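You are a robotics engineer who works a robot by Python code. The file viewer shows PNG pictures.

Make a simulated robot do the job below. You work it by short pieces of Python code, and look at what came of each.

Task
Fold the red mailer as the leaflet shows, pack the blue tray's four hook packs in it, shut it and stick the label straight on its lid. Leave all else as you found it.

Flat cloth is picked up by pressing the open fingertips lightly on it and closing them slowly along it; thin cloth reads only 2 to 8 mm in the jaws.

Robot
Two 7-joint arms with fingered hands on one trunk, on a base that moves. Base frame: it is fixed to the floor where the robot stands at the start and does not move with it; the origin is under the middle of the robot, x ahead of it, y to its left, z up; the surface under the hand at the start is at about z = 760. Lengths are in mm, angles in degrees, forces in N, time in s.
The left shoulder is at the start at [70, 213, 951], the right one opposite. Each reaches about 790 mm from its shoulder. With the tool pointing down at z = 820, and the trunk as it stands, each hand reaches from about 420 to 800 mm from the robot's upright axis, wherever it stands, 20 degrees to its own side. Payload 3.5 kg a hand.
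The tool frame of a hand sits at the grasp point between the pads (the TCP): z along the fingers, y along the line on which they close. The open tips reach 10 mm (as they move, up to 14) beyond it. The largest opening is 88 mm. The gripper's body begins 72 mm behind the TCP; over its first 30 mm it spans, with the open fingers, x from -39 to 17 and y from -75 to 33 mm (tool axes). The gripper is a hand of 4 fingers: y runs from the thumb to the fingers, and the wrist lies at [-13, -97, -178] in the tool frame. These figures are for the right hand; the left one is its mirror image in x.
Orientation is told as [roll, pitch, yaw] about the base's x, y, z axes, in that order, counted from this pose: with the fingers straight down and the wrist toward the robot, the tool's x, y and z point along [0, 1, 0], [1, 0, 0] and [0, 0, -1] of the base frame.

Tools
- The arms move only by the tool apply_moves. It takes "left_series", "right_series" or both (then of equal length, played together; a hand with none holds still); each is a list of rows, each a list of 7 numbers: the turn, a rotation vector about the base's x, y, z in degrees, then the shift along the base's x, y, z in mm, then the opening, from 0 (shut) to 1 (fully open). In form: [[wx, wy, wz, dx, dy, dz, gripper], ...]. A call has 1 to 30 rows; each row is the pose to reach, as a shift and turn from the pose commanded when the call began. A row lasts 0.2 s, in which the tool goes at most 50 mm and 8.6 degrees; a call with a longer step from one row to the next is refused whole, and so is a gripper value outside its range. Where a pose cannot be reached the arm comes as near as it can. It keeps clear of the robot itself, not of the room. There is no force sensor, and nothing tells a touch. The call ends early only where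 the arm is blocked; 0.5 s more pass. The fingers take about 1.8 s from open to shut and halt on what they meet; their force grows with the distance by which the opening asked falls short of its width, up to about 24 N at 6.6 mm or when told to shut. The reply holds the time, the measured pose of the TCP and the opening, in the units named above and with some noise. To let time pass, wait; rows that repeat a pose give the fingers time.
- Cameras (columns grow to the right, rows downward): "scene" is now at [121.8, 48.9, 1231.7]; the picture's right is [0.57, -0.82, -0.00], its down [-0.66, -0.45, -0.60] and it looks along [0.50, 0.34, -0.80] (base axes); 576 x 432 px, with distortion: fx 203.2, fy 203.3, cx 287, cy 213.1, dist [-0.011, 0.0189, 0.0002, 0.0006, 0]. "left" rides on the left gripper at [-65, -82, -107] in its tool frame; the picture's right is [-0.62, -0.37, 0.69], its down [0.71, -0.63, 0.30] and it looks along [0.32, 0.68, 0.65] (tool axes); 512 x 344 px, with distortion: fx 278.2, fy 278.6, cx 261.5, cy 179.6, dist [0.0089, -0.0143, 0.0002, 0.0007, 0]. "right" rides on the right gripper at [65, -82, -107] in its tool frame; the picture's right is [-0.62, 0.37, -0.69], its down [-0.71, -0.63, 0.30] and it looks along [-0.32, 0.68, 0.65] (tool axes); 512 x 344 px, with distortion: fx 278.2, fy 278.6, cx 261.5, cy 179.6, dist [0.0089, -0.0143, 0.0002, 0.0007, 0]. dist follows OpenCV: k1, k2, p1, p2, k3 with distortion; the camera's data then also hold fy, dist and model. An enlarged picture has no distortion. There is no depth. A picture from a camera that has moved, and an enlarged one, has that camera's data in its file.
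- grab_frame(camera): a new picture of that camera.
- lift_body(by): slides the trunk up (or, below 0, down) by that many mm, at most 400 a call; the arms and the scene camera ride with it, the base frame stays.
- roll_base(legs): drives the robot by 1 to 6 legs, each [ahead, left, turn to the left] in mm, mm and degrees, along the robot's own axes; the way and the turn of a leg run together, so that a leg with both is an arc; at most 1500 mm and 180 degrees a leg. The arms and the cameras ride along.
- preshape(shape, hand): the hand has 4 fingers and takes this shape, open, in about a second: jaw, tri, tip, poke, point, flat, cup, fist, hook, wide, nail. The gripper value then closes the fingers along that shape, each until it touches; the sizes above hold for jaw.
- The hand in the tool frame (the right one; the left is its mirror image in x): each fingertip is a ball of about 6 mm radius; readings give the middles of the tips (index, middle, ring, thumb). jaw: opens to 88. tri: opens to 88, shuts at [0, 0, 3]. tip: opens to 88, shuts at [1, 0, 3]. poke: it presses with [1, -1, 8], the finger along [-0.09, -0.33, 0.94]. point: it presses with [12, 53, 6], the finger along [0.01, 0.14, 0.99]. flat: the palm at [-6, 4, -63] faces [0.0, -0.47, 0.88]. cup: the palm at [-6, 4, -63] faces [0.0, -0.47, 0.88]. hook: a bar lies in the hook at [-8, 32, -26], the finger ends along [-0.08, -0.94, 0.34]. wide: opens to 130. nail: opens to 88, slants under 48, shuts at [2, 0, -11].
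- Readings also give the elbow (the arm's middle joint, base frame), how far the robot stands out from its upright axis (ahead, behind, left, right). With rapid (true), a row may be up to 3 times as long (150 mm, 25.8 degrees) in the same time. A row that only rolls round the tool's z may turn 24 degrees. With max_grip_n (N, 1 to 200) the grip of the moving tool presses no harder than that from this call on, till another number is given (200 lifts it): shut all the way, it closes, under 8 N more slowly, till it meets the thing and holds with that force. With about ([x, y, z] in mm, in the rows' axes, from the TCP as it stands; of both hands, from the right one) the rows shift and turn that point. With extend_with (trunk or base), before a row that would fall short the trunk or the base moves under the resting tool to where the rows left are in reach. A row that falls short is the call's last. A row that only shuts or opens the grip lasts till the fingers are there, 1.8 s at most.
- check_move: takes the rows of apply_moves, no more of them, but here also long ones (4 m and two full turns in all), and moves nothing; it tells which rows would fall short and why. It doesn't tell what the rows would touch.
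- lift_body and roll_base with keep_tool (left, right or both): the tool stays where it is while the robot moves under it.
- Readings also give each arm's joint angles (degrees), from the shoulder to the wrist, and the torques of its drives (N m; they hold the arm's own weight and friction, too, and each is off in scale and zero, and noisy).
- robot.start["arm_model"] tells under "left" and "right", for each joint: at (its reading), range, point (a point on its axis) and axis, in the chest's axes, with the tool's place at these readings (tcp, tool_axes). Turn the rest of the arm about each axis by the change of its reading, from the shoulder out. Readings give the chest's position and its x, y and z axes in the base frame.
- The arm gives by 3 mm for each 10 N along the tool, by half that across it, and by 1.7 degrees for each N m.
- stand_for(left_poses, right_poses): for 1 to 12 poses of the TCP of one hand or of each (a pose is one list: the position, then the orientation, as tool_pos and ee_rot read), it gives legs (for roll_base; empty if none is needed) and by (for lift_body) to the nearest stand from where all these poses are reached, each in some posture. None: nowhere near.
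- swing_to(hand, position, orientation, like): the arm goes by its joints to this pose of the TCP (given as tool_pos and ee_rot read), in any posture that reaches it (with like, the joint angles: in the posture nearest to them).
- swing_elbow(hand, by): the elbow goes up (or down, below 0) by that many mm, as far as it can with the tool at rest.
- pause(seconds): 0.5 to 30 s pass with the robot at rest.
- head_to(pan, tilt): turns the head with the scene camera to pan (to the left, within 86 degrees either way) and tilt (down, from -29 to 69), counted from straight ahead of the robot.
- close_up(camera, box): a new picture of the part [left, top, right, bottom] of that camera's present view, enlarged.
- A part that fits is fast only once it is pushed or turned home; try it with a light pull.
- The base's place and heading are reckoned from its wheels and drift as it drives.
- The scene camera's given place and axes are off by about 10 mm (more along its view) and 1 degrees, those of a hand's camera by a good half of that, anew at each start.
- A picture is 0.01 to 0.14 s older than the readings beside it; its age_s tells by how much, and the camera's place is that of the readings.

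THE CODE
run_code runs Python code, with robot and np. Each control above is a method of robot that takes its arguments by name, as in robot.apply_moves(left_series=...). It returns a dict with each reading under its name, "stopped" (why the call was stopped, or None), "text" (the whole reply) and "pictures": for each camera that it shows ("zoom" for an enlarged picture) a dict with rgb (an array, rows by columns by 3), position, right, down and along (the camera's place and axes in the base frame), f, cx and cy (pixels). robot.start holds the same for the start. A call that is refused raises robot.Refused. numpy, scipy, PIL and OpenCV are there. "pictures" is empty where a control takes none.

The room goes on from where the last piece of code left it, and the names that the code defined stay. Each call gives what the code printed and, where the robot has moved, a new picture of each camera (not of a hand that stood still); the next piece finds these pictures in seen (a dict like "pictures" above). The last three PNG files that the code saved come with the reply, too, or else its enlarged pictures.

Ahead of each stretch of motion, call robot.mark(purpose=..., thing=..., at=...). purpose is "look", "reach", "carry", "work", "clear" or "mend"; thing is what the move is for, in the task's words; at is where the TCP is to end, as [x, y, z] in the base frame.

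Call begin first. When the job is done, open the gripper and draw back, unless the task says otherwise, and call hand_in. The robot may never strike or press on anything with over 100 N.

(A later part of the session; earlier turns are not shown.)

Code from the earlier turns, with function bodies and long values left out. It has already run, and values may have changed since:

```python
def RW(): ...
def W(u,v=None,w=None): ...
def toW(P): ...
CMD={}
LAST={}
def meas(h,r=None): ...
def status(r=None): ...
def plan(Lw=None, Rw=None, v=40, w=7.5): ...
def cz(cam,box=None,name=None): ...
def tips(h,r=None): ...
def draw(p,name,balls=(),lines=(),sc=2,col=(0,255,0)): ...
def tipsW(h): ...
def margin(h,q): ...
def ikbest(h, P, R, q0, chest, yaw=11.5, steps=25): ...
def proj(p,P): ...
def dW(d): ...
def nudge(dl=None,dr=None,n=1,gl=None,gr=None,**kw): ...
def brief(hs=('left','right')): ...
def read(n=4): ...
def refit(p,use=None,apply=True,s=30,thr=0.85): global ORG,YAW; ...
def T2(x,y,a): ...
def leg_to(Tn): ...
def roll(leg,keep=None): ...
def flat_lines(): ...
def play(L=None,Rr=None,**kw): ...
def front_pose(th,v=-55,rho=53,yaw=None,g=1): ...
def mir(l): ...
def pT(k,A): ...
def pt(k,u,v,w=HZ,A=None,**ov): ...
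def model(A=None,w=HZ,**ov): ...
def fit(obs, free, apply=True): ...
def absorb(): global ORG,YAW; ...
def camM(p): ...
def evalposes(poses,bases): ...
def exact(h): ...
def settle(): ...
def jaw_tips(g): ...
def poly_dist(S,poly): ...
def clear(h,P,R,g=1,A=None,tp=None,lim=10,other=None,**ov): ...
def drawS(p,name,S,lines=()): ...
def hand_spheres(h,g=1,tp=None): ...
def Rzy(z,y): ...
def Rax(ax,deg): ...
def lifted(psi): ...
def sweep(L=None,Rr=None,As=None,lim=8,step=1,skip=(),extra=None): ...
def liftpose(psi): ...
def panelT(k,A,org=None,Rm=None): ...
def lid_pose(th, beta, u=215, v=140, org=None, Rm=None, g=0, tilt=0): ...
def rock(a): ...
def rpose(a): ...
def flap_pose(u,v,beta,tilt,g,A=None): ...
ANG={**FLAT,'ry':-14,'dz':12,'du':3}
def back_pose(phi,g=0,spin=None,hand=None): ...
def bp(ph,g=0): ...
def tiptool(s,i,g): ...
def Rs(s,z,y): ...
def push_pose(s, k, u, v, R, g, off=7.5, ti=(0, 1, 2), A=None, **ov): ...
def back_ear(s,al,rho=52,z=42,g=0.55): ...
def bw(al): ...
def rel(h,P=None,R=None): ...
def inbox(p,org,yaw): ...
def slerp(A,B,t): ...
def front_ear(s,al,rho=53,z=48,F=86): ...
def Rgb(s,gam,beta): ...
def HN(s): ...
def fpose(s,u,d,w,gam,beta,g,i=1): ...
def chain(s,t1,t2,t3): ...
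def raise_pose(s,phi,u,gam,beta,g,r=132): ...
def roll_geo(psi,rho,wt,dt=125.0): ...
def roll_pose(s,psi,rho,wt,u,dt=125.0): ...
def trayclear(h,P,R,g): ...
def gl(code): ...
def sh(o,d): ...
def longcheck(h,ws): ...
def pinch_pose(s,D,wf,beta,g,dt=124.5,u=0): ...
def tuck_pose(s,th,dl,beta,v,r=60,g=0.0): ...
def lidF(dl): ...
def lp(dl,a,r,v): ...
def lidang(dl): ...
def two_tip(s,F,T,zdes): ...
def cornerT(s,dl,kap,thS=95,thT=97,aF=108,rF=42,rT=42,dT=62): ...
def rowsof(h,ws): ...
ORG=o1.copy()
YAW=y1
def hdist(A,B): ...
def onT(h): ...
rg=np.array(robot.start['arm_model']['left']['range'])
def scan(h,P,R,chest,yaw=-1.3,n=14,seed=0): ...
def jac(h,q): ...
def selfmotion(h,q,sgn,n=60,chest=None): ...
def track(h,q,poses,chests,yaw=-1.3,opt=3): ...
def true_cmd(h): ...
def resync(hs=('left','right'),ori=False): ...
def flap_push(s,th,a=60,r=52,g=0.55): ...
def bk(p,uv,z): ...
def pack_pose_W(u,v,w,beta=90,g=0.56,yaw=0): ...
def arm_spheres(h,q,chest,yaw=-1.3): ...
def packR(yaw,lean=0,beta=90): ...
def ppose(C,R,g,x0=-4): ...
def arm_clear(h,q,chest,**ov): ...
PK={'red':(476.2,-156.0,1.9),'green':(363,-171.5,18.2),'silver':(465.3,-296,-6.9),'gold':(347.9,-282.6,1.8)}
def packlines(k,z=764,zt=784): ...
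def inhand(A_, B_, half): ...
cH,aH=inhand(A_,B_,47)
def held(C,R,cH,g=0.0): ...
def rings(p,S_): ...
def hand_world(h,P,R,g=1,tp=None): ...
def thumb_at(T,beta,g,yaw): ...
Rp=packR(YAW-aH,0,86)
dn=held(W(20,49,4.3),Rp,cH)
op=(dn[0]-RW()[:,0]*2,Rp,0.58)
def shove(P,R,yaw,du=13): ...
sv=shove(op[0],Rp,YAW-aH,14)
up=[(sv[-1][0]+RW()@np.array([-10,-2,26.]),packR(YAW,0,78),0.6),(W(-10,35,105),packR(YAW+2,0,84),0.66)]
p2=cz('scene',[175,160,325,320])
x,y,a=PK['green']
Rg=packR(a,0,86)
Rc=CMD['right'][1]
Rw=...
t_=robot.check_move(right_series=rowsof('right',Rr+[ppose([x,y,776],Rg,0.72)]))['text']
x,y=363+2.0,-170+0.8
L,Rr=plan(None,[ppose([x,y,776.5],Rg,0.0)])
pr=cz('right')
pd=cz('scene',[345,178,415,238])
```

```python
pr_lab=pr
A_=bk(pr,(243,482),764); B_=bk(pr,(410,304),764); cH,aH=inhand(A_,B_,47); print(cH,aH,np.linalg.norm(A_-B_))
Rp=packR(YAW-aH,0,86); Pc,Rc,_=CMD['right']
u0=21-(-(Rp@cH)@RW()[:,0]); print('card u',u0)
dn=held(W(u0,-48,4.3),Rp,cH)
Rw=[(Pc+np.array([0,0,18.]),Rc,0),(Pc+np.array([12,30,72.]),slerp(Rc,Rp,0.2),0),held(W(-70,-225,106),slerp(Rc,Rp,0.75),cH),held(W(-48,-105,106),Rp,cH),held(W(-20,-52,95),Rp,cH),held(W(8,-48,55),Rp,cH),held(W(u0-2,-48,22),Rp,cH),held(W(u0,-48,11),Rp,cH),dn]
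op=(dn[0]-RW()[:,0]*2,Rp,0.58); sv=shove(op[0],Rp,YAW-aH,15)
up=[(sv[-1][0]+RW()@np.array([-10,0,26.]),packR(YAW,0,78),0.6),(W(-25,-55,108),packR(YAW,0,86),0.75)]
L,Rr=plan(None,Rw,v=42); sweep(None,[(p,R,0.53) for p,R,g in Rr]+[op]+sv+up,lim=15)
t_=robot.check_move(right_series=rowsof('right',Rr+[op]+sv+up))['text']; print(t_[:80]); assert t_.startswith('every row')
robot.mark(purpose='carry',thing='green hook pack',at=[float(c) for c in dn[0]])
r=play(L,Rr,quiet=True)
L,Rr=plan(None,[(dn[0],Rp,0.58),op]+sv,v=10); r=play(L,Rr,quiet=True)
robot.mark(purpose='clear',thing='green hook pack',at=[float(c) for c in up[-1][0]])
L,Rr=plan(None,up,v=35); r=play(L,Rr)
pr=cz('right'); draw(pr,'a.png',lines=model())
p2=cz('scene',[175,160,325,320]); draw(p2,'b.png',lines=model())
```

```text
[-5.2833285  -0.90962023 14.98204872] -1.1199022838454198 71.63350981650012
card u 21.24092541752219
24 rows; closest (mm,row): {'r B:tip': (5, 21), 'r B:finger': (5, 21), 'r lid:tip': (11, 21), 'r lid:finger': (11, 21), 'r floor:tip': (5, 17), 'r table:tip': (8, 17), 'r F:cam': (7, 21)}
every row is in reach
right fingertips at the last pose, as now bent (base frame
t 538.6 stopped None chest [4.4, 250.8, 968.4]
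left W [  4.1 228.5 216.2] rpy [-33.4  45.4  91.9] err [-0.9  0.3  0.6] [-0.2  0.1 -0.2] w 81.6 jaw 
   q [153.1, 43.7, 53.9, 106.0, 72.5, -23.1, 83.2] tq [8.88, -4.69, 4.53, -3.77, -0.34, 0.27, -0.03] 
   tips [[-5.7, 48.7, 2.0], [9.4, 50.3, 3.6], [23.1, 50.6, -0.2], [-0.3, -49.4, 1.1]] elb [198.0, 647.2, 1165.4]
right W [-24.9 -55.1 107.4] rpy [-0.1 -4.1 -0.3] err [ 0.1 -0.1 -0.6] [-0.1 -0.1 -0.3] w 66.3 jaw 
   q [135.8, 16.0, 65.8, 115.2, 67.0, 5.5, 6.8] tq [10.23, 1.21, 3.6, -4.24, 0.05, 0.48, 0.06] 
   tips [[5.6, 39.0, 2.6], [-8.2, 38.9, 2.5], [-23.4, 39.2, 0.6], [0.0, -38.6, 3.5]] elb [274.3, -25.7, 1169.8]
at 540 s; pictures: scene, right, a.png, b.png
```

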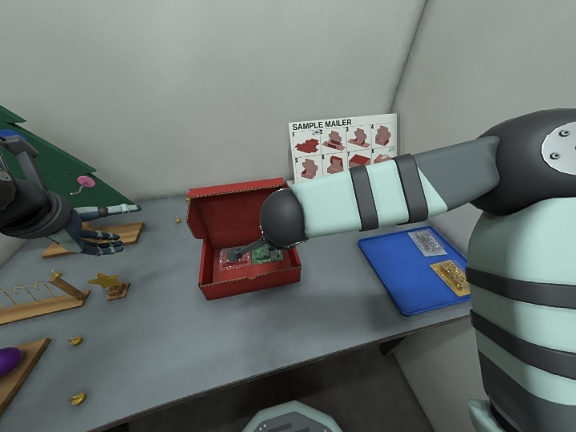

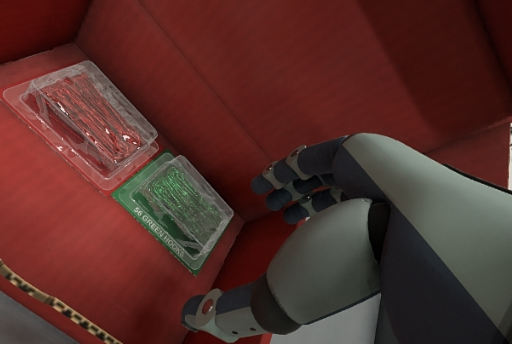

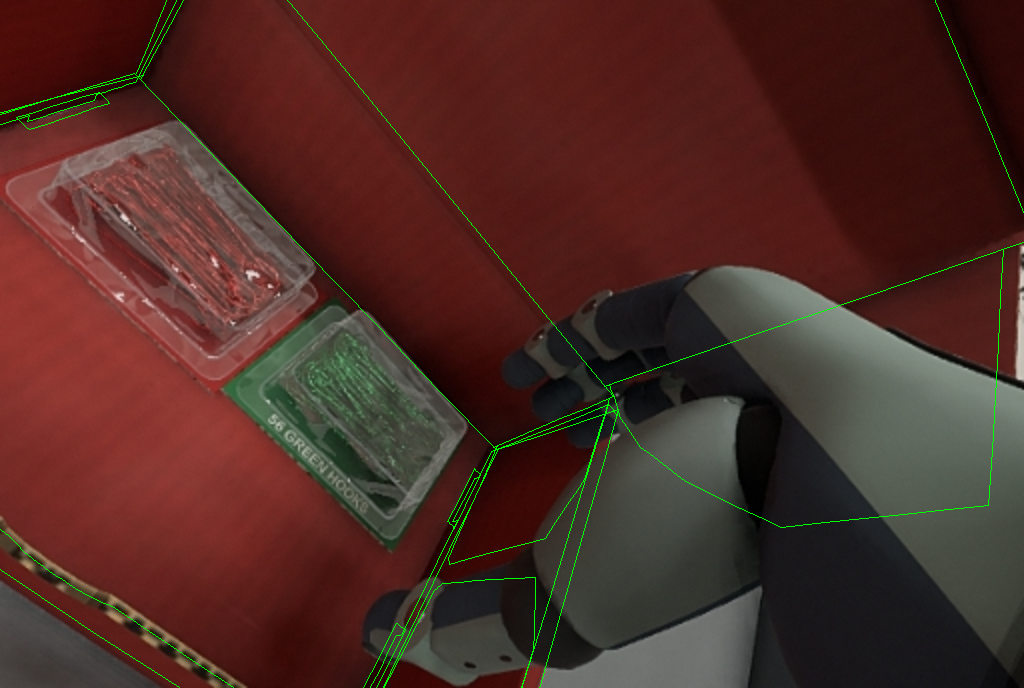

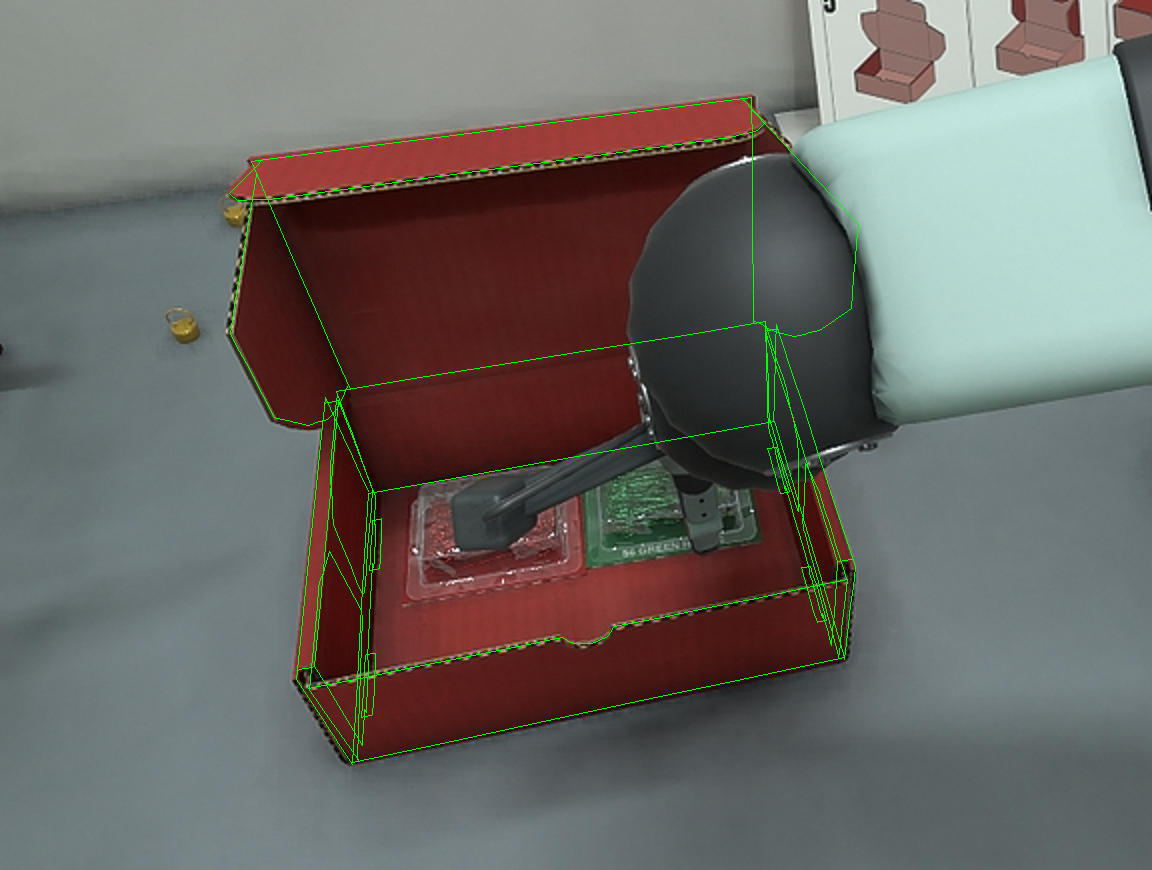

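```python
status()
print(PK, ORG, YAW, ANG)
```

```text
t 538.6 stopped None chest [4.4, 250.8, 968.4]
left W [  4.1 228.5 216.2] rpy [-33.4  45.4  91.9] err [-0.9  0.3  0.6] [-0.2  0.1 -0.2] w 81.6 jaw 
   q [153.1, 43.7, 53.9, 106.0, 72.5, -23.1, 83.2] tq [8.88, -4.69, 4.53, -3.77, -0.34, 0.27, -0.03] 
   tips [[-5.7, 48.7, 2.0], [9.4, 50.3, 3.6], [23.1, 50.6, -0.2], [-0.3, -49.4, 1.1]] elb [198.0, 647.2, 1165.4]
right W [-24.9 -55.1 107.4] rpy [-0.1 -4.1 -0.3] err [ 0.1 -0.1 -0.6] [-0.1 -0.1 -0.3] w 66.3 jaw 
   q [135.8, 16.0, 65.8, 115.2, 67.0, 5.5, 6.8] tq [10.23, 1.21, 3.6, -4.24, 0.05, 0.48, 0.06] 
   tips [[5.6, 39.0, 2.6], [-8.2, 38.9, 2.5], [-23.4, 39.2, 0.6], [0.0, -38.6, 3.5]] elb [274.3, -25.7, 1169.8]
{'red': (476.2, -156.0, 1.9), 'green': (363, -171.5, 18.2), 'silver': (465.3, -296, -6.9), 'gold': (347.9, -282.6, 1.8)} [514.43254451 243.83925751 759.5       ] -0.48034584484180276 {'F': 85.5, 'B': 86.5, 'FL': 90, 'FR': 90, 'BL': 90, 'BR': 90, 'lid': 7.947453010117695, 'LL': 80.96570880527409, 'LR': 60, 'T': 64, 'SL': 88.5, 'PL': 90, 'IL': 91.5, 'SR': 88.5, 'PR': 90, 'IR': 91.5, 'du': 0.0, 'dv': 0.0, 'dz': 0, 'rx': 0, 'ry': 0, 'rz': 0.0}
at 540 s; pictures: none, as the robot has not moved
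```

```python
r=robot.grab_frame(camera='scene'); ps=r['pictures']['scene']
draw(ps,'s.png')
pb=cz('scene',[175,145,325,305]); draw(pb,'b.png',lines=model())
pr=robot.grab_frame(camera='right')['pictures']['right']; draw(pr,'r.png')
```

```text
at 544 s; pictures: s.png, b.png, r.png
```

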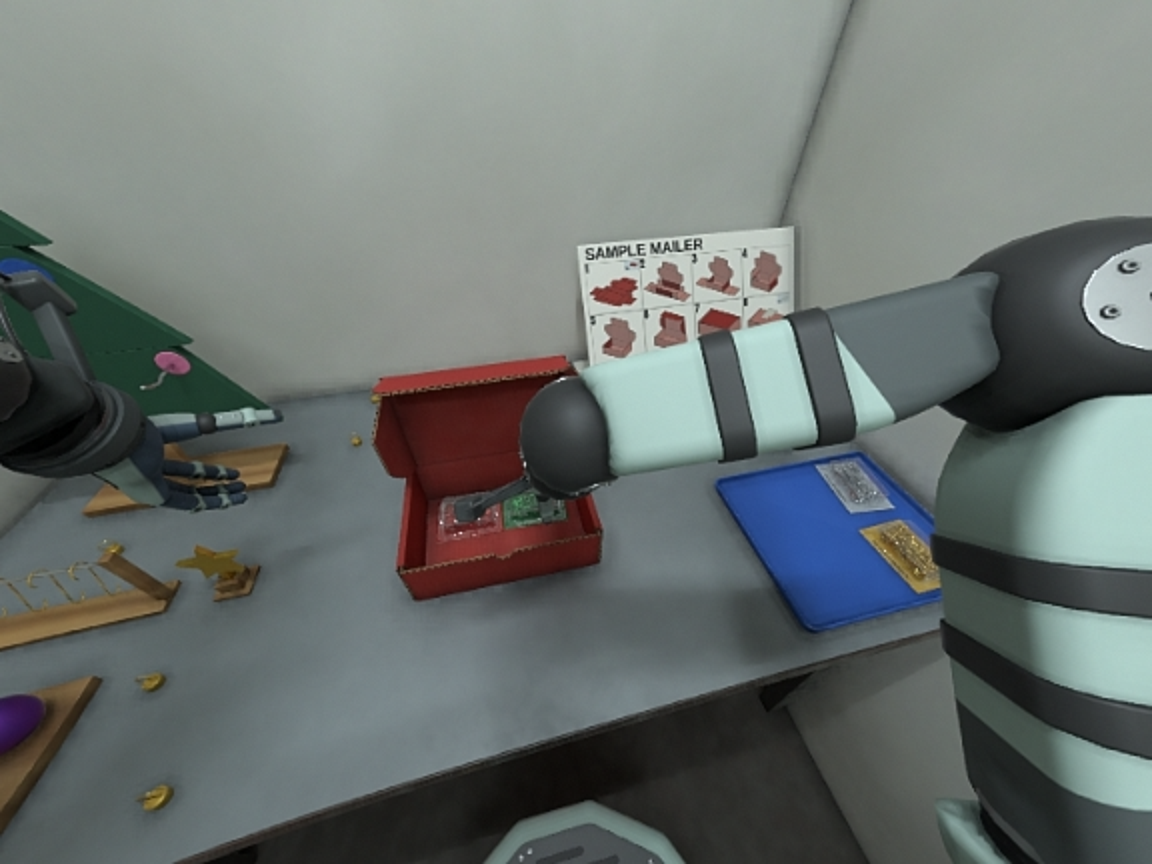

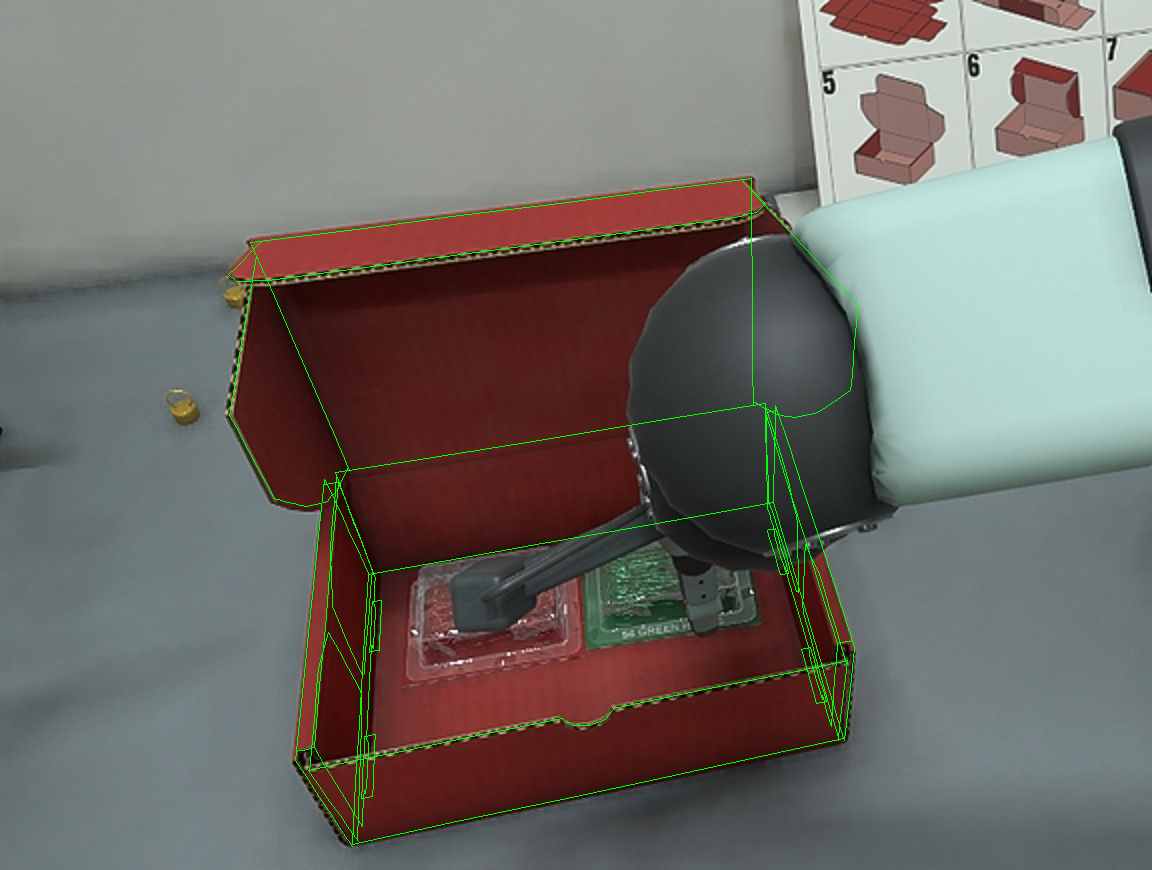

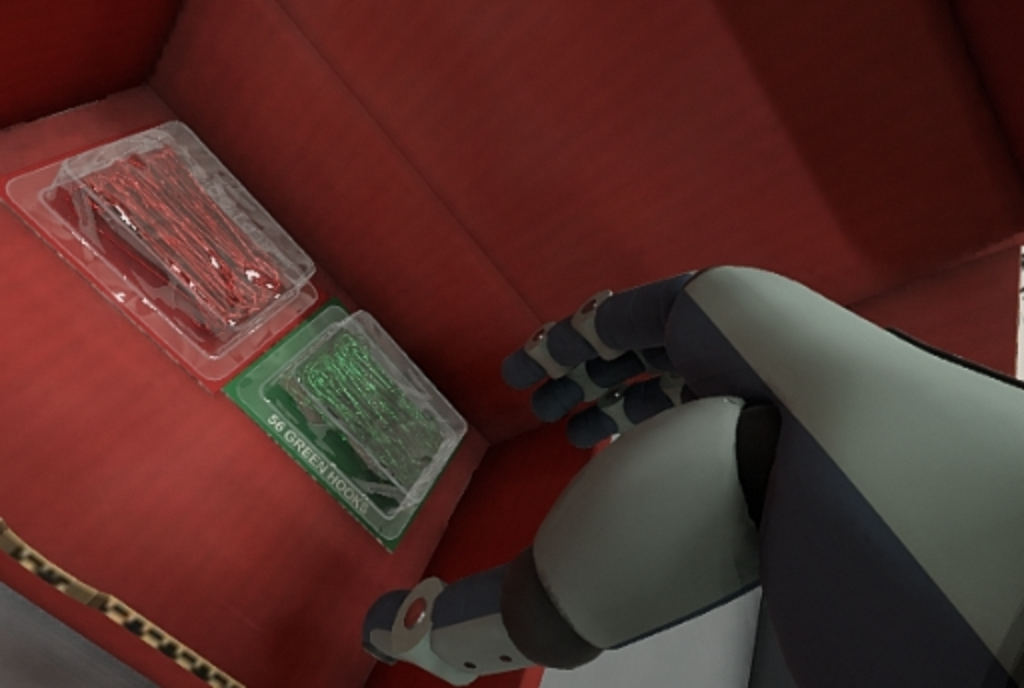

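```python
x,y,a=PK['silver']
for lean in (-9,-5,0):
    Rp=packR(a,lean,90); Ppick=ppose([x,y+2-2.5,776],Rp,1)
    Rq=packR(90+YAW,lean,90)
    print('lean',lean, 'tips z at g .85',[(Ppick[0]+Rp@t)[2].round(1) for t in jaw_tips(0.8)])
    for v in (44,-50):
        Pq=ppose(W(-40,v,17),Rq,0.95)
        print(v,clear('right',*Pq,lim=15))
        for w in (50,80,120): print('   ',w,clear('right',*ppose(W(-44,v,w),Rq,0.95),lim=15))
```

```text
lean -9 tips z at g .85 [np.float64(774.7), np.float64(776.1), np.float64(781.3), np.float64(776.3)]
44 {'floor:tip': 8, 'F:finger': 13, 'F:palm': 11, 'FL:tip': 14, 'FL:finger': 14, 'IL:tip': 12, 'IL:finger': 12, 'table:tip': 11}
    50 {'FL:tip': 14, 'PL:tip': 12, 'PL:finger': 14, 'IL:tip': 12, 'IL:finger': 14}
    80 {'PL:tip': 13, 'IL:tip': 13}
    120 {}
-50 {'floor:tip': 8, 'F:finger': 13, 'F:palm': 11, 'FR:tip': 5, 'FR:finger': 5, 'FR:palm': 14, 'SR:tip': 9, 'SR:finger': 9, 'PR:palm': 12, 'IR:tip': 3, 'IR:finger': 3, 'IR:palm': 12, 'table:tip': 11}
    50 {'FR:tip': 5, 'FR:finger': 5, 'SR:tip': 10, 'SR:finger': 10, 'PR:tip': 4, 'PR:finger': 4, 'IR:tip': 3, 'IR:finger': 3}
    80 {'FR:tip': 9, 'SR:tip': 14, 'PR:tip': 7, 'IR:tip': 7}
    120 {}
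lean -5 tips z at g .85 [np.float64(775.4), np.float64(775.8), np.float64(780.0), np.float64(776.6)]
44 {'floor:tip': 8, 'FL:tip': 14, 'FL:finger': 14, 'IL:tip': 12, 'IL:finger': 12, 'table:tip': 11}
    50 {'FL:tip': 14, 'PL:tip': 12, 'PL:finger': 13, 'IL:tip': 12, 'IL:finger': 13}
    80 {'T:wrist': 13, 'PL:tip': 13, 'IL:tip': 13}
    120 {'T:wrist': 10}
-50 {'floor:tip': 8, 'FR:tip': 5, 'FR:finger': 5, 'FR:palm': 14, 'SR:tip': 10, 'SR:finger': 10, 'PR:palm': 12, 'IR:tip': 3, 'IR:finger': 3, 'IR:palm': 12, 'table:tip': 11}
    50 {'FR:tip': 5, 'FR:finger': 5, 'SR:tip': 10, 'SR:finger': 10, 'PR:tip': 4, 'PR:finger': 4, 'IR:tip': 3, 'IR:finger': 3}
    80 {'FR:tip': 9, 'SR:tip': 14, 'PR:tip': 7, 'IR:tip': 7}
    120 {}
lean 0 tips z at g .85 [np.float64(776.1), np.float64(775.3), np.float64(778.3), np.float64(776.9)]
44 {'floor:tip': 8, 'FL:tip': 14, 'FL:finger': 14, 'IL:tip': 12, 'IL:finger': 12, 'table:tip': 11}
    50 {'FL:tip': 14, 'T:wrist': 7, 'PL:tip': 12, 'PL:finger': 13, 'IL:tip': 12, 'IL:finger': 13}
    80 {'T:wrist': -3, 'PL:tip': 13, 'IL:tip': 13}
    120 {'T:wrist': 1}
-50 {'floor:tip': 8, 'FR:tip': 5, 'FR:finger': 5, 'FR:palm': 14, 'LR:wrist': 4, 'SR:tip': 10, 'SR:finger': 10, 'PR:palm': 12, 'IR:tip': 3, 'IR:finger': 3, 'IR:palm': 12, 'table:tip': 11}
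    50 {'FR:tip': 5, 'FR:finger': 5, 'SR:tip': 10, 'SR:finger': 10, 'PR:tip': 4, 'PR:finger': 4, 'IR:tip': 3, 'IR:finger': 3}
    80 {'FR:tip': 9, 'SR:tip': 14, 'PR:tip': 7, 'IR:tip': 7}
    120 {'T:wrist': 5}
at 544 s; pictures: none, as the robot has not moved
```

```python
x,y,a=PK['silver']; Rp=packR(a,-9,90); Cs=np.array([x-0.3,y+2-2.5,776])
ws=[(W(-54,-105,120),packR(YAW,-2,88),0.8),(np.array([450,20,878.]),packR(-3,-5,89),0.92),(np.array([452,-215,850.]),Rp,1),ppose(Cs+[0,4,36],Rp,1)]
L,Rr=plan(None,ws,v=[30,46,46,30]); sweep(None,Rr,lim=15); play(None,Rr,check=True)
q0=np.array(LAST['r']['right_joint angles']); ch=np.array(LAST['r']['chest position'])
tr=track('right',q0,[p[:2] for p in Rr],[ch]*len(Rr))
print([ (t[1].round(0).tolist()) for t in tr[::3]], tr[-1])
```

```text
14 rows; closest (mm,row): {}
every row is in reach
right fingertips at the last pose, as now bent (base frame): [[505.0, -288.0, 811.0], [503.0, -302.0, 813.0], [501.0, -315.0, 818.0], [427.0, -283.0, 812.0]]
[[261.0, -43.0, 1179.0], [211.0, -122.0, 1174.0], [161.0, -200.0, 1123.0], [121.0, -244.0, 1053.0], [110.0, -255.0, 1010.0]] (array([144.38379258,  82.53695887,  47.28061496,  92.54664607,
        66.68909712,   9.25772077, -81.41677667]), array([ 111.08798903, -255.80720276, 1004.96077822]))
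at 547 s; pictures: scene
```

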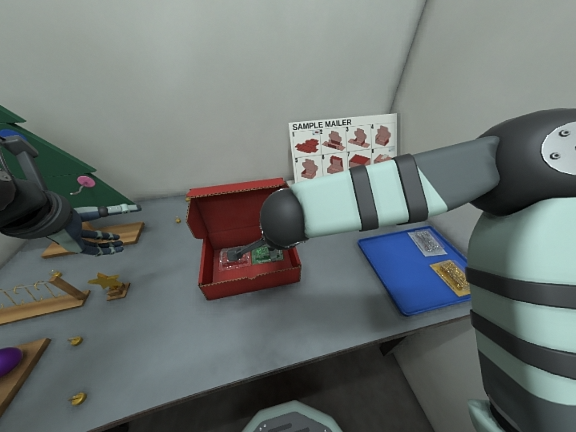

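```python
robot.mark(purpose='reach',thing='silver hook pack',at=ppose(Cs,Rp,1)[0].round(0).tolist())
play(None,Rr)
pr=cz('right'); draw(pr,'r.png',lines=packlines('silver')+packlines('gold'))
```

```text
t 551.1 stopped None chest [3.1, 247.8, 967.8]
left W [  4.7 227.5 217.7] rpy [-33.4  45.3  91.9] err [-0.3 -0.7  2.1] [-0.1  0.1 -0.2] w 81.6 jaw 
   q [153.1, 43.7, 53.9, 105.9, 72.5, -23.2, 83.2] tq [9.6, -4.1, 4.85, -3.55, -0.31, 0.3, -0.03] 
   tips [[-5.7, 48.7, 2.0], [9.4, 50.3, 3.6], [23.1, 50.6, -0.2], [-0.3, -49.4, 1.1]] elb [198.2, 646.7, 1162.1]
right W [ -47.  -533.1   55.1] rpy [-8.8  0.  -6.5] err [-2.5 -0.8 -0. ] [ 0.2 -0.  -0.1] w 85.4 jaw 
   q [153.2, 82.3, 38.3, 93.3, 66.3, 8.3, -80.7] tq [7.05, -10.25, 6.29, -0.97, -0.87, 0.24, 0.02] 
   tips [[6.8, 49.8, 1.5], [-9.2, 49.9, 2.8], [-24.4, 50.2, 0.5], [0.0, -50.4, 1.7]] elb [108.5, -252.3, 1007.1]
at 552 s; pictures: scene, right, r.png
```

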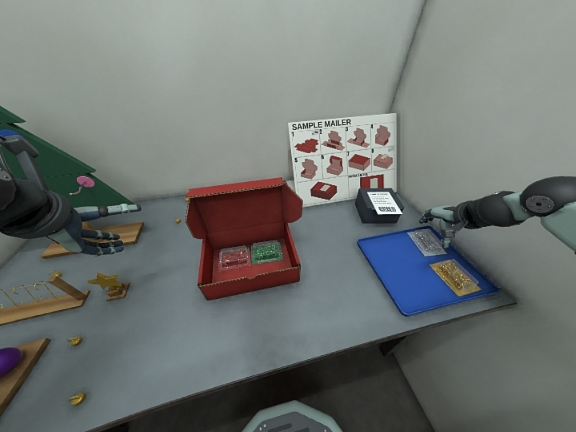

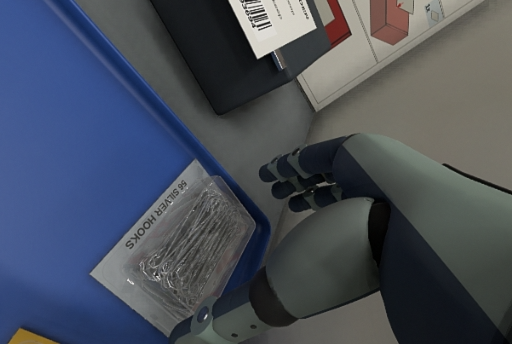

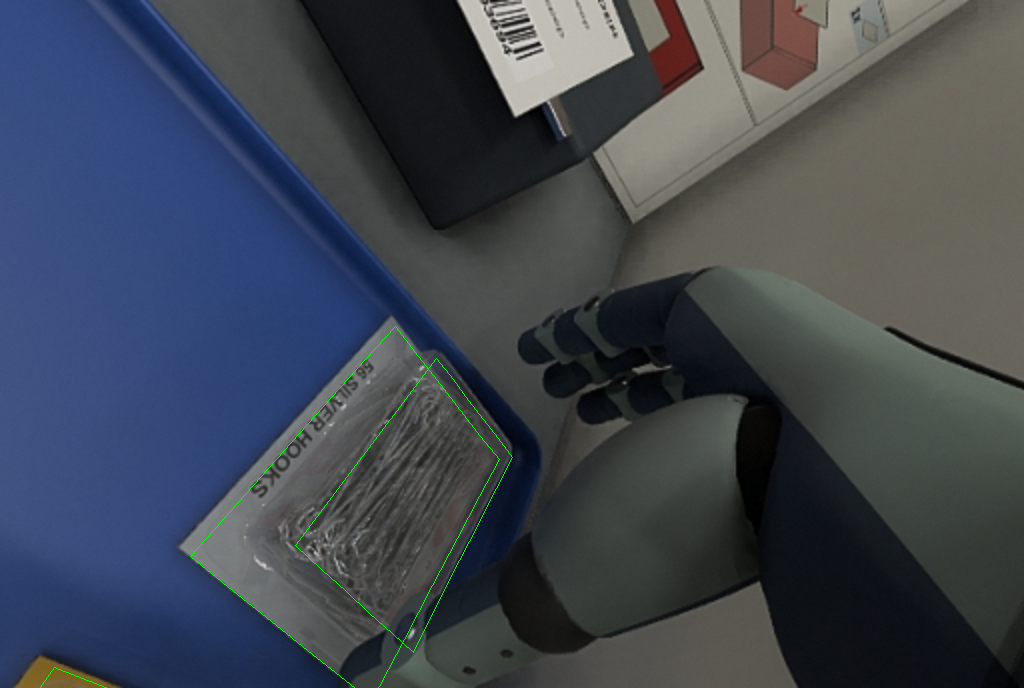

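```python
pr_lab2=pr
A_=bk(pr,(179,547),764); B_=bk(pr,(392,316),764); print(A_,B_,np.linalg.norm(B_-A_))
d=(B_-A_)/np.linalg.norm(B_-A_); n=np.array([d[1],-d[0],0]); C=(A_+B_)/2+n*35; print(C,np.degrees(np.arctan2(d[1],d[0])))
for uv in [(437,349),(513,455),(283,528)]: print(bk(pr,uv,784))
print(meas('right')[0], tips('right') if callable(tips) else None)
pz=cz('right',[80,140,300,344]); draw(pz,'z.png')
pd2=cz('scene',[345,175,420,232]); draw(pd2,'d.png')
```

```text
[ 423.34518685 -252.03714647  764.        ] [ 518.35956011 -263.64192138  764.        ] 95.72043631180964
[ 466.60910906 -292.58136328  764.        ] -6.963448299355318
[ 506.60577934 -274.87495421  784.        ]
[ 499.0867192  -324.08683172  784.        ]
[ 434.17767094 -262.74664741  784.        ]
[ 463.  -288.8  814.6] [[ 513.21978819 -288.42699807  812.07735374]
 [ 511.36784933 -304.33038059  813.24043023]
 [ 509.87788692 -318.92680335  817.83874021]
 [ 412.94397868 -282.91592245  812.92001175]]
at 555 s; pictures: z.png, d.png
```

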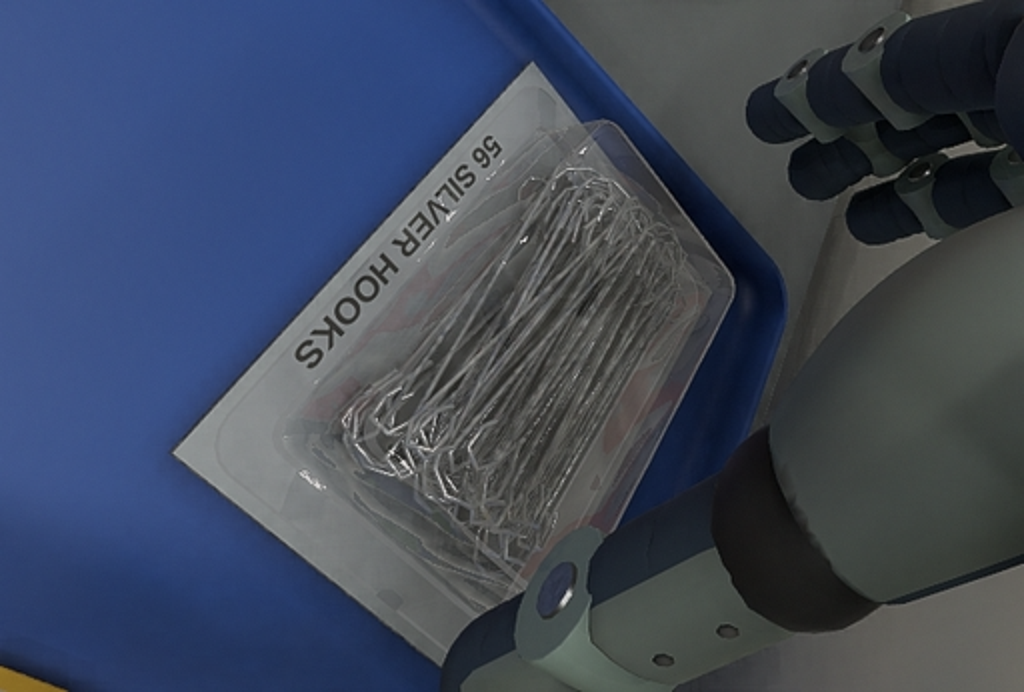

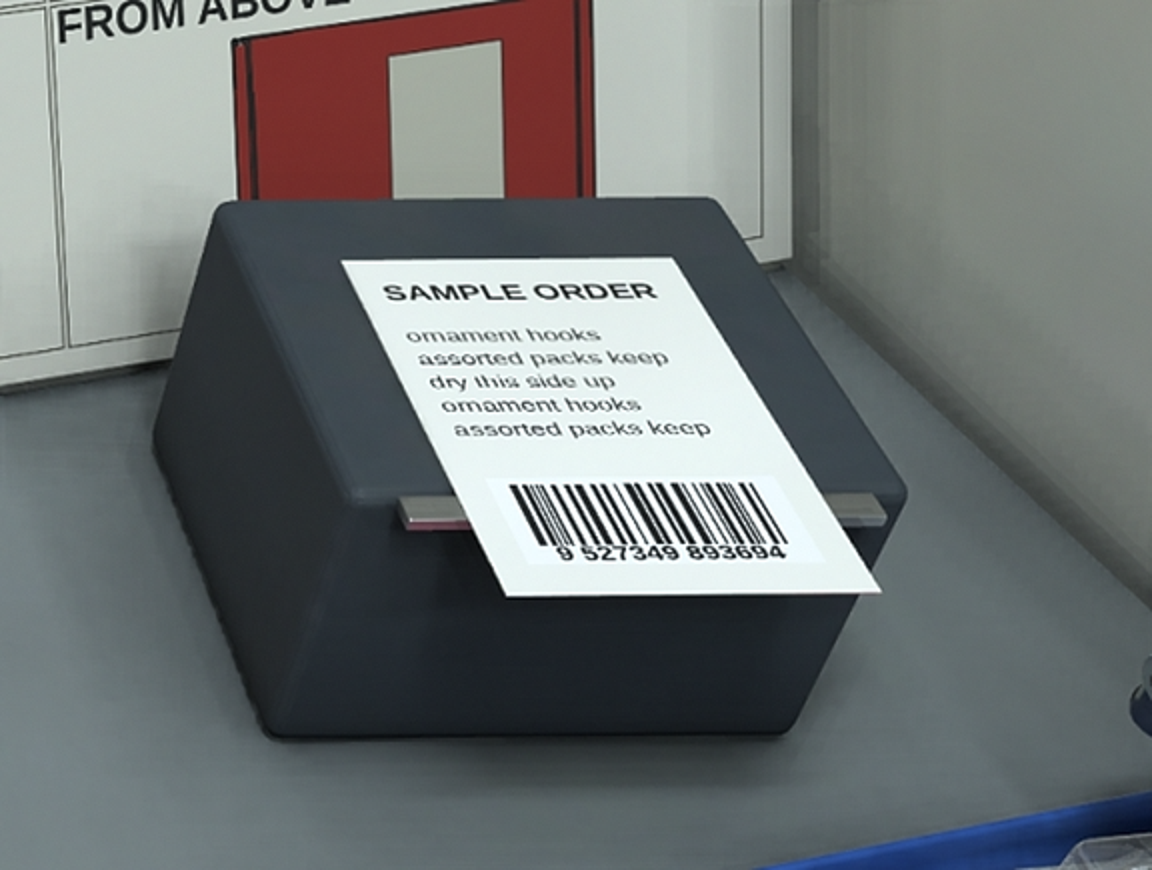

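```python
pd2_=pd2
Cs=np.array([468.6,-295.0,776.5]); Rp=packR(-7,-9,90)
L,Rr=plan(None,[ppose(Cs+[0,0,18],Rp,1),ppose(Cs,Rp,1)],v=[20,12]); Rr+=[ppose(Cs,Rp,0.0)]
play(None,Rr,max_grip_n=10)
pr=cz('right'); draw(pr,'r.png',lines=packlines('silver'))
```

```text
t 559.4 stopped None chest [2.8, 248.2, 967.8]
left W [  4.6 227.9 217.7] rpy [-33.4  45.3  91.9] err [-0.4 -0.3  2.1] [-0.1  0.1 -0.2] w 81.6 jaw 
   q [153.1, 43.6, 53.8, 105.9, 72.5, -23.2, 83.2] tq [9.38, -4.34, 4.49, -3.59, -0.32, 0.29, -0.03] 
   tips [[-5.7, 48.7, 2.0], [9.4, 50.3, 3.6], [23.1, 50.6, -0.2], [-0.3, -49.4, 1.1]] elb [199.2, 643.9, 1164.8]
right W [ -42.7 -535.    20.9] rpy [-8.8 -0.3 -6.6] err [-1.9 -0.2  1.3] [ 0.2 -0.3 -0.1] w 74.4 jaw 
   q [149.1, 83.5, 35.7, 93.7, 59.2, 9.9, -81.3] tq [4.98, -10.49, 5.44, -1.12, -0.15, -0.08, 0.02] 
   tips [[5.8, 45.4, 4.1], [-9.3, 40.8, 3.1], [-23.3, 40.6, 0.1], [0.7, -41.9, 2.6]] elb [106.3, -259.1, 998.8]
at 560 s; pictures: scene, right, r.png
```

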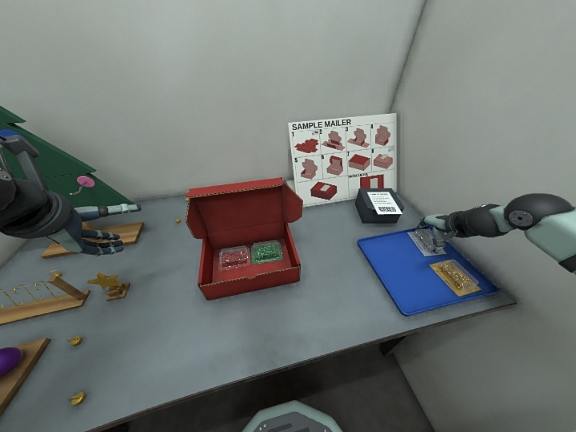

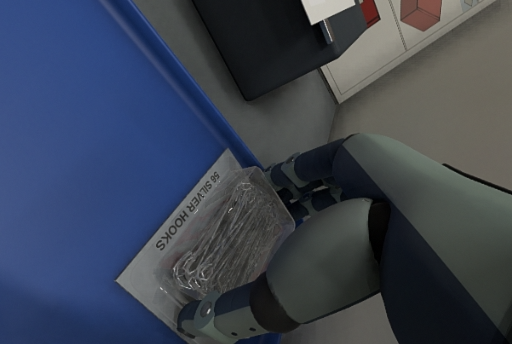

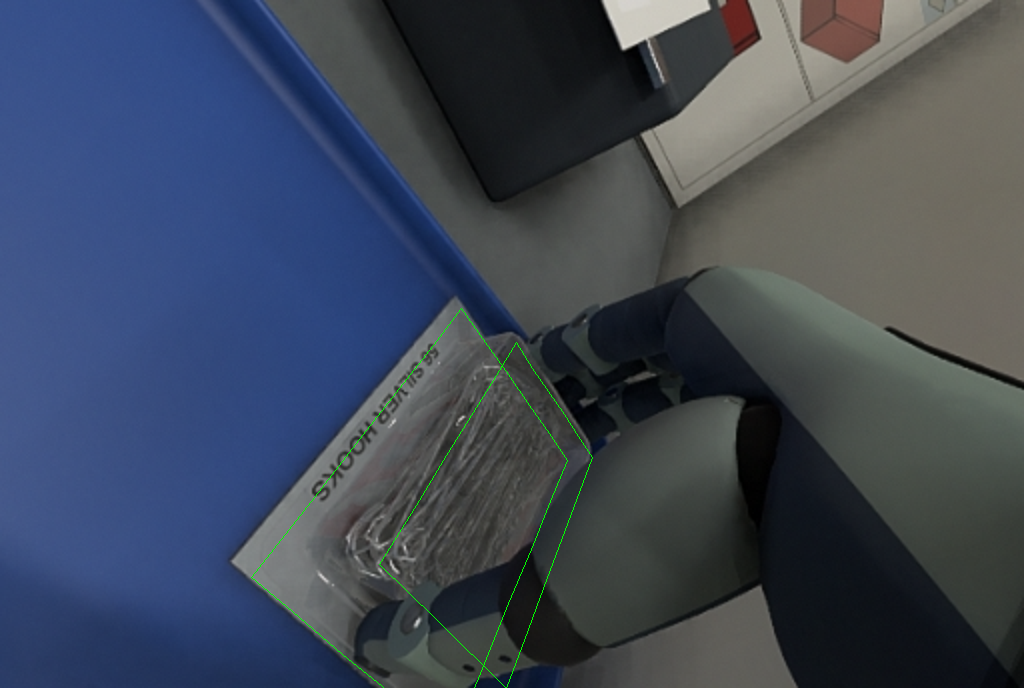

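```python
pr_lab3=pr
A_=bk(pr,(231,561),764); B_=bk(pr,(456,296),764); print(A_,B_,np.linalg.norm(B_-A_))
cH,dyaw=inhand(A_,B_,35); print(cH,dyaw)
robot.mark(purpose='carry',thing='silver hook pack',at=W(-44,47,22).round(0).tolist())
P,R,g=CMD['right']
L,Rr=plan(None,[(P+[0,0,10],R,0.0),(P+[-6,10,40],R,0.0)],v=[10,18]); play(None,Rr)
pr=cz('right'); draw(pr,'r.png')
```

```text
[ 423.48392332 -250.10429145  764.        ] [ 517.72672531 -262.89479386  764.        ] 95.10679617575225
[ 1.97473847 -1.33038136 16.2828271 ] -0.6288804680299558
t 562.4 stopped None chest [3.0, 248.0, 967.8]
left W [  4.6 227.7 217.8] rpy [-33.4  45.3  91.9] err [-0.4 -0.5  2.2] [-0.1  0.1 -0.2] w 81.6 jaw 
   q [153.1, 43.6, 53.9, 105.9, 72.5, -23.2, 83.2] tq [8.97, -4.1, 4.35, -3.92, -0.39, 0.28, -0.04] 
   tips [[-5.7, 48.7, 2.0], [9.4, 50.3, 3.6], [23.1, 50.6, -0.2], [-0.3, -49.4, 1.1]] elb [199.2, 643.9, 1164.8]
right W [ -47.  -524.2   59.3] rpy [-8.7  0.  -6.6] err [-0.1  0.7 -0.3] [ 0.3 -0.  -0.1] w 74.5 jaw 
   q [154.2, 82.2, 38.3, 95.2, 67.4, 8.9, -78.8] tq [6.44, -11.78, 6.73, -1.32, -0.87, 0.04, 0.1] 
   tips [[5.8, 45.4, 4.1], [-9.3, 40.8, 3.1], [-23.3, 40.6, 0.1], [0.7, -41.9, 2.6]] elb [105.5, -256.2, 1011.0]
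at 563 s; pictures: scene, right, r.png
```

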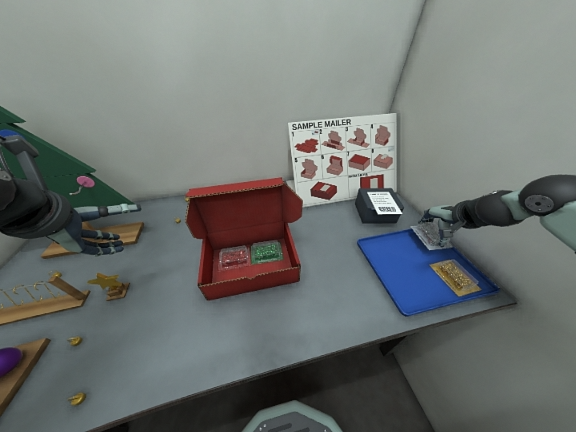

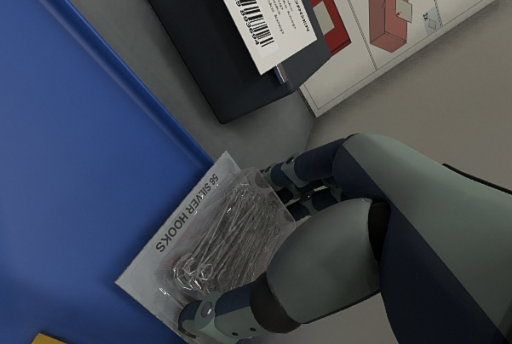

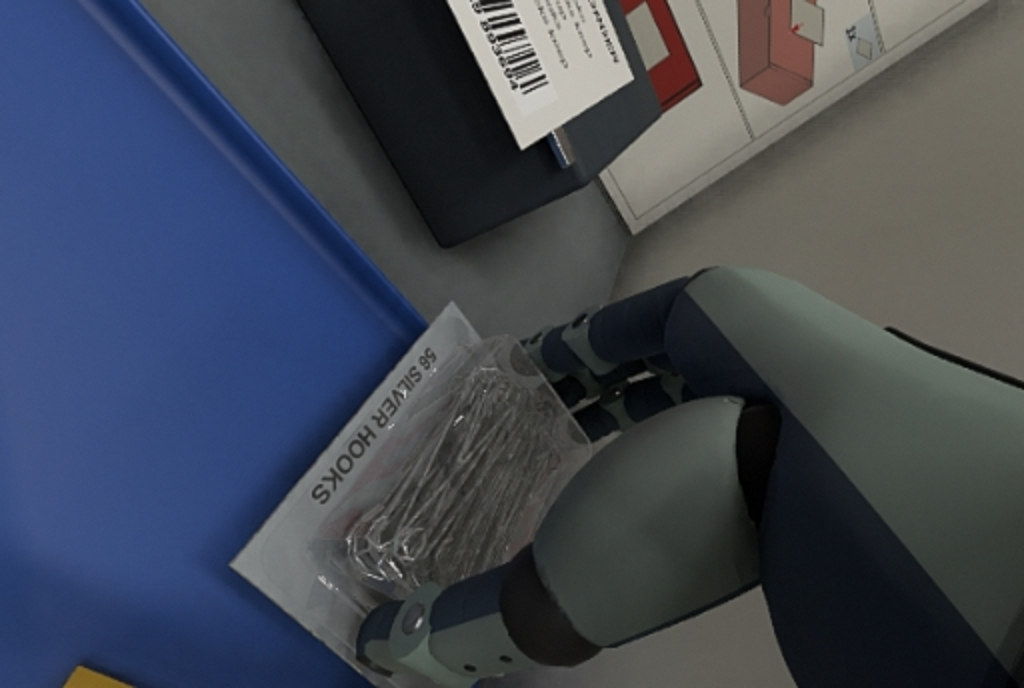

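```python
Rq=packR(90+YAW+0.6,-9,90)
def Ry(a): return packR(a,-9,90)
ws=[held([440,-170,850],Ry(25),cH),held([452,20,868],Ry(72),cH),held(W(-50,-130,108),Rq,cH),held(W(-47,20,104),Rq,cH),held(W(-44,47,86),Rq,cH),held(W(-41,47,30),Rq,cH)]
L,Rr=plan(None,ws,v=[40,46,44,44,26,24],w=8.2)
sweep(None,[(p[0],p[1],0.85) for p in Rr],lim=15); play(None,Rr,check=True)
q0=np.array(LAST['r']['right_joint angles']); ch=np.array(LAST['r']['chest position'])
tr=track('right',q0,[p[:2] for p in Rr],[ch]*len(Rr))
for t in tr[::3]+[tr[-1]]: print(t[0].round(0),t[1].round(0),arm_clear('right',t[0],ch))
print(rg)
```

```text
22 rows; closest (mm,row): {'r PL:tip': (8, 21), 'r IL:tip': (8, 21), 'r FL:tip': (10, 21), 'r PL:finger': (8, 21), 'r IL:finger': (8, 21), 'r FL:finger': (10, 21), 'r SL:tip': (15, 21), 'r SL:finger': (15, 21)}
every row is in reach
right fingertips at the last pose, as now bent (base frame): [[469.0, 338.0, 801.0], [483.0, 334.0, 805.0], [496.0, 334.0, 810.0], [474.0, 251.0, 803.0]]
[152.  83.  44.  99.  70.   6. -82.] [ 104. -259. 1007.] {}
[147.  83.  58. 108.  75.  -7. -92.] [ 105. -259. 1010.] {}
[141.  75.  62. 113.  66. -19. -97.] [ 135. -247. 1038.] {}
[ 134.   62.   65.  111.   56.  -30. -103.] [ 184. -219. 1072.] {}
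[ 128.   46.   68.  105.   47.  -36. -107.] [ 244. -167. 1096.] {}
[123.  30.  74. 102.  42. -28. -95.] [ 293.  -96. 1108.] {}
[119.  19.  74.  96.  40. -24. -91.] [ 319.  -44. 1103.] {'T': 19}
[113.  19.  71.  97.  36. -18. -93.] [ 332.  -43. 1074.] {'T': 24}
[113.  19.  71.  97.  36. -18. -93.] [ 332.  -43. 1074.] {'T': 24}
[[ -66.  170.]
 [ -23.  147.]
 [-147.  147.]
 [   2.  144.]
 [ -84.   84.]
 [-115.  115.]
 [-172.  172.]]
at 566 s; pictures: scene
```

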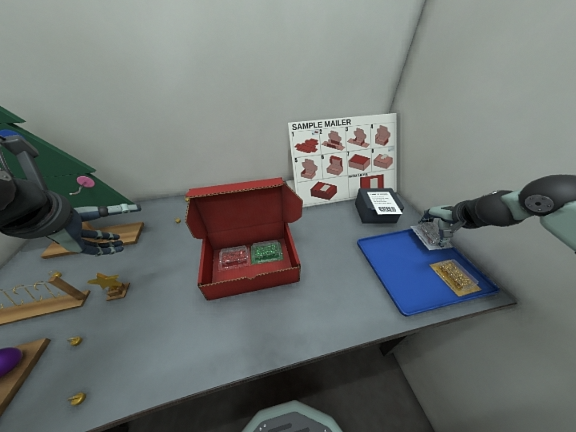

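```python
play(None,Rr)
pr=cz('right'); 
def cardW(u,v,w=4.3): return [W(u+i*35,v+j*47,w) for i,j in [(1,1),(1,-1),(-1,-1),(-1,1),(1,1)]]
draw(pr,'r.png',lines=model()+[cardW(-41,47,30)])
pb=cz('scene',[175,145,325,305]); draw(pb,'b.png',lines=model()+[cardW(-41,47,30)])
```

```text
t 572.6 stopped None chest [5.1, 251.5, 966.4]
left W [  4.3 229.7 214.8] rpy [-33.5  45.4  92. ] err [-0.6  1.5 -0.8] [-0.2 -0.   0. ] w 81.6 jaw 
   q [153.3, 43.7, 53.9, 106.1, 72.6, -23.2, 83.2] tq [10.02, -3.72, 4.5, -3.31, -0.31, 0.26, 0.0] 
   tips [[-5.7, 48.7, 2.0], [9.4, 50.3, 3.6], [23.1, 50.6, -0.2], [-0.3, -49.4, 1.1]] elb [199.1, 645.9, 1163.1]
right W [-42.1  49.7  46.5] rpy [-9.   0.  90.4] err [-0.4  1.4  0.1] [ 0.  -0.  -0.2] w 75.3 jaw 
   q [118.7, 18.1, 64.2, 99.4, 28.9, -18.7, -89.4] tq [12.84, 1.03, 5.78, -3.17, -0.86, 0.11, 0.01] 
   tips [[5.8, 45.4, 4.1], [-9.1, 41.8, 4.3], [-23.5, 42.7, -0.3], [0.0, -41.1, 2.7]] elb [325.2, -37.1, 1096.1]
at 575 s; pictures: scene, right, r.png, b.png
```

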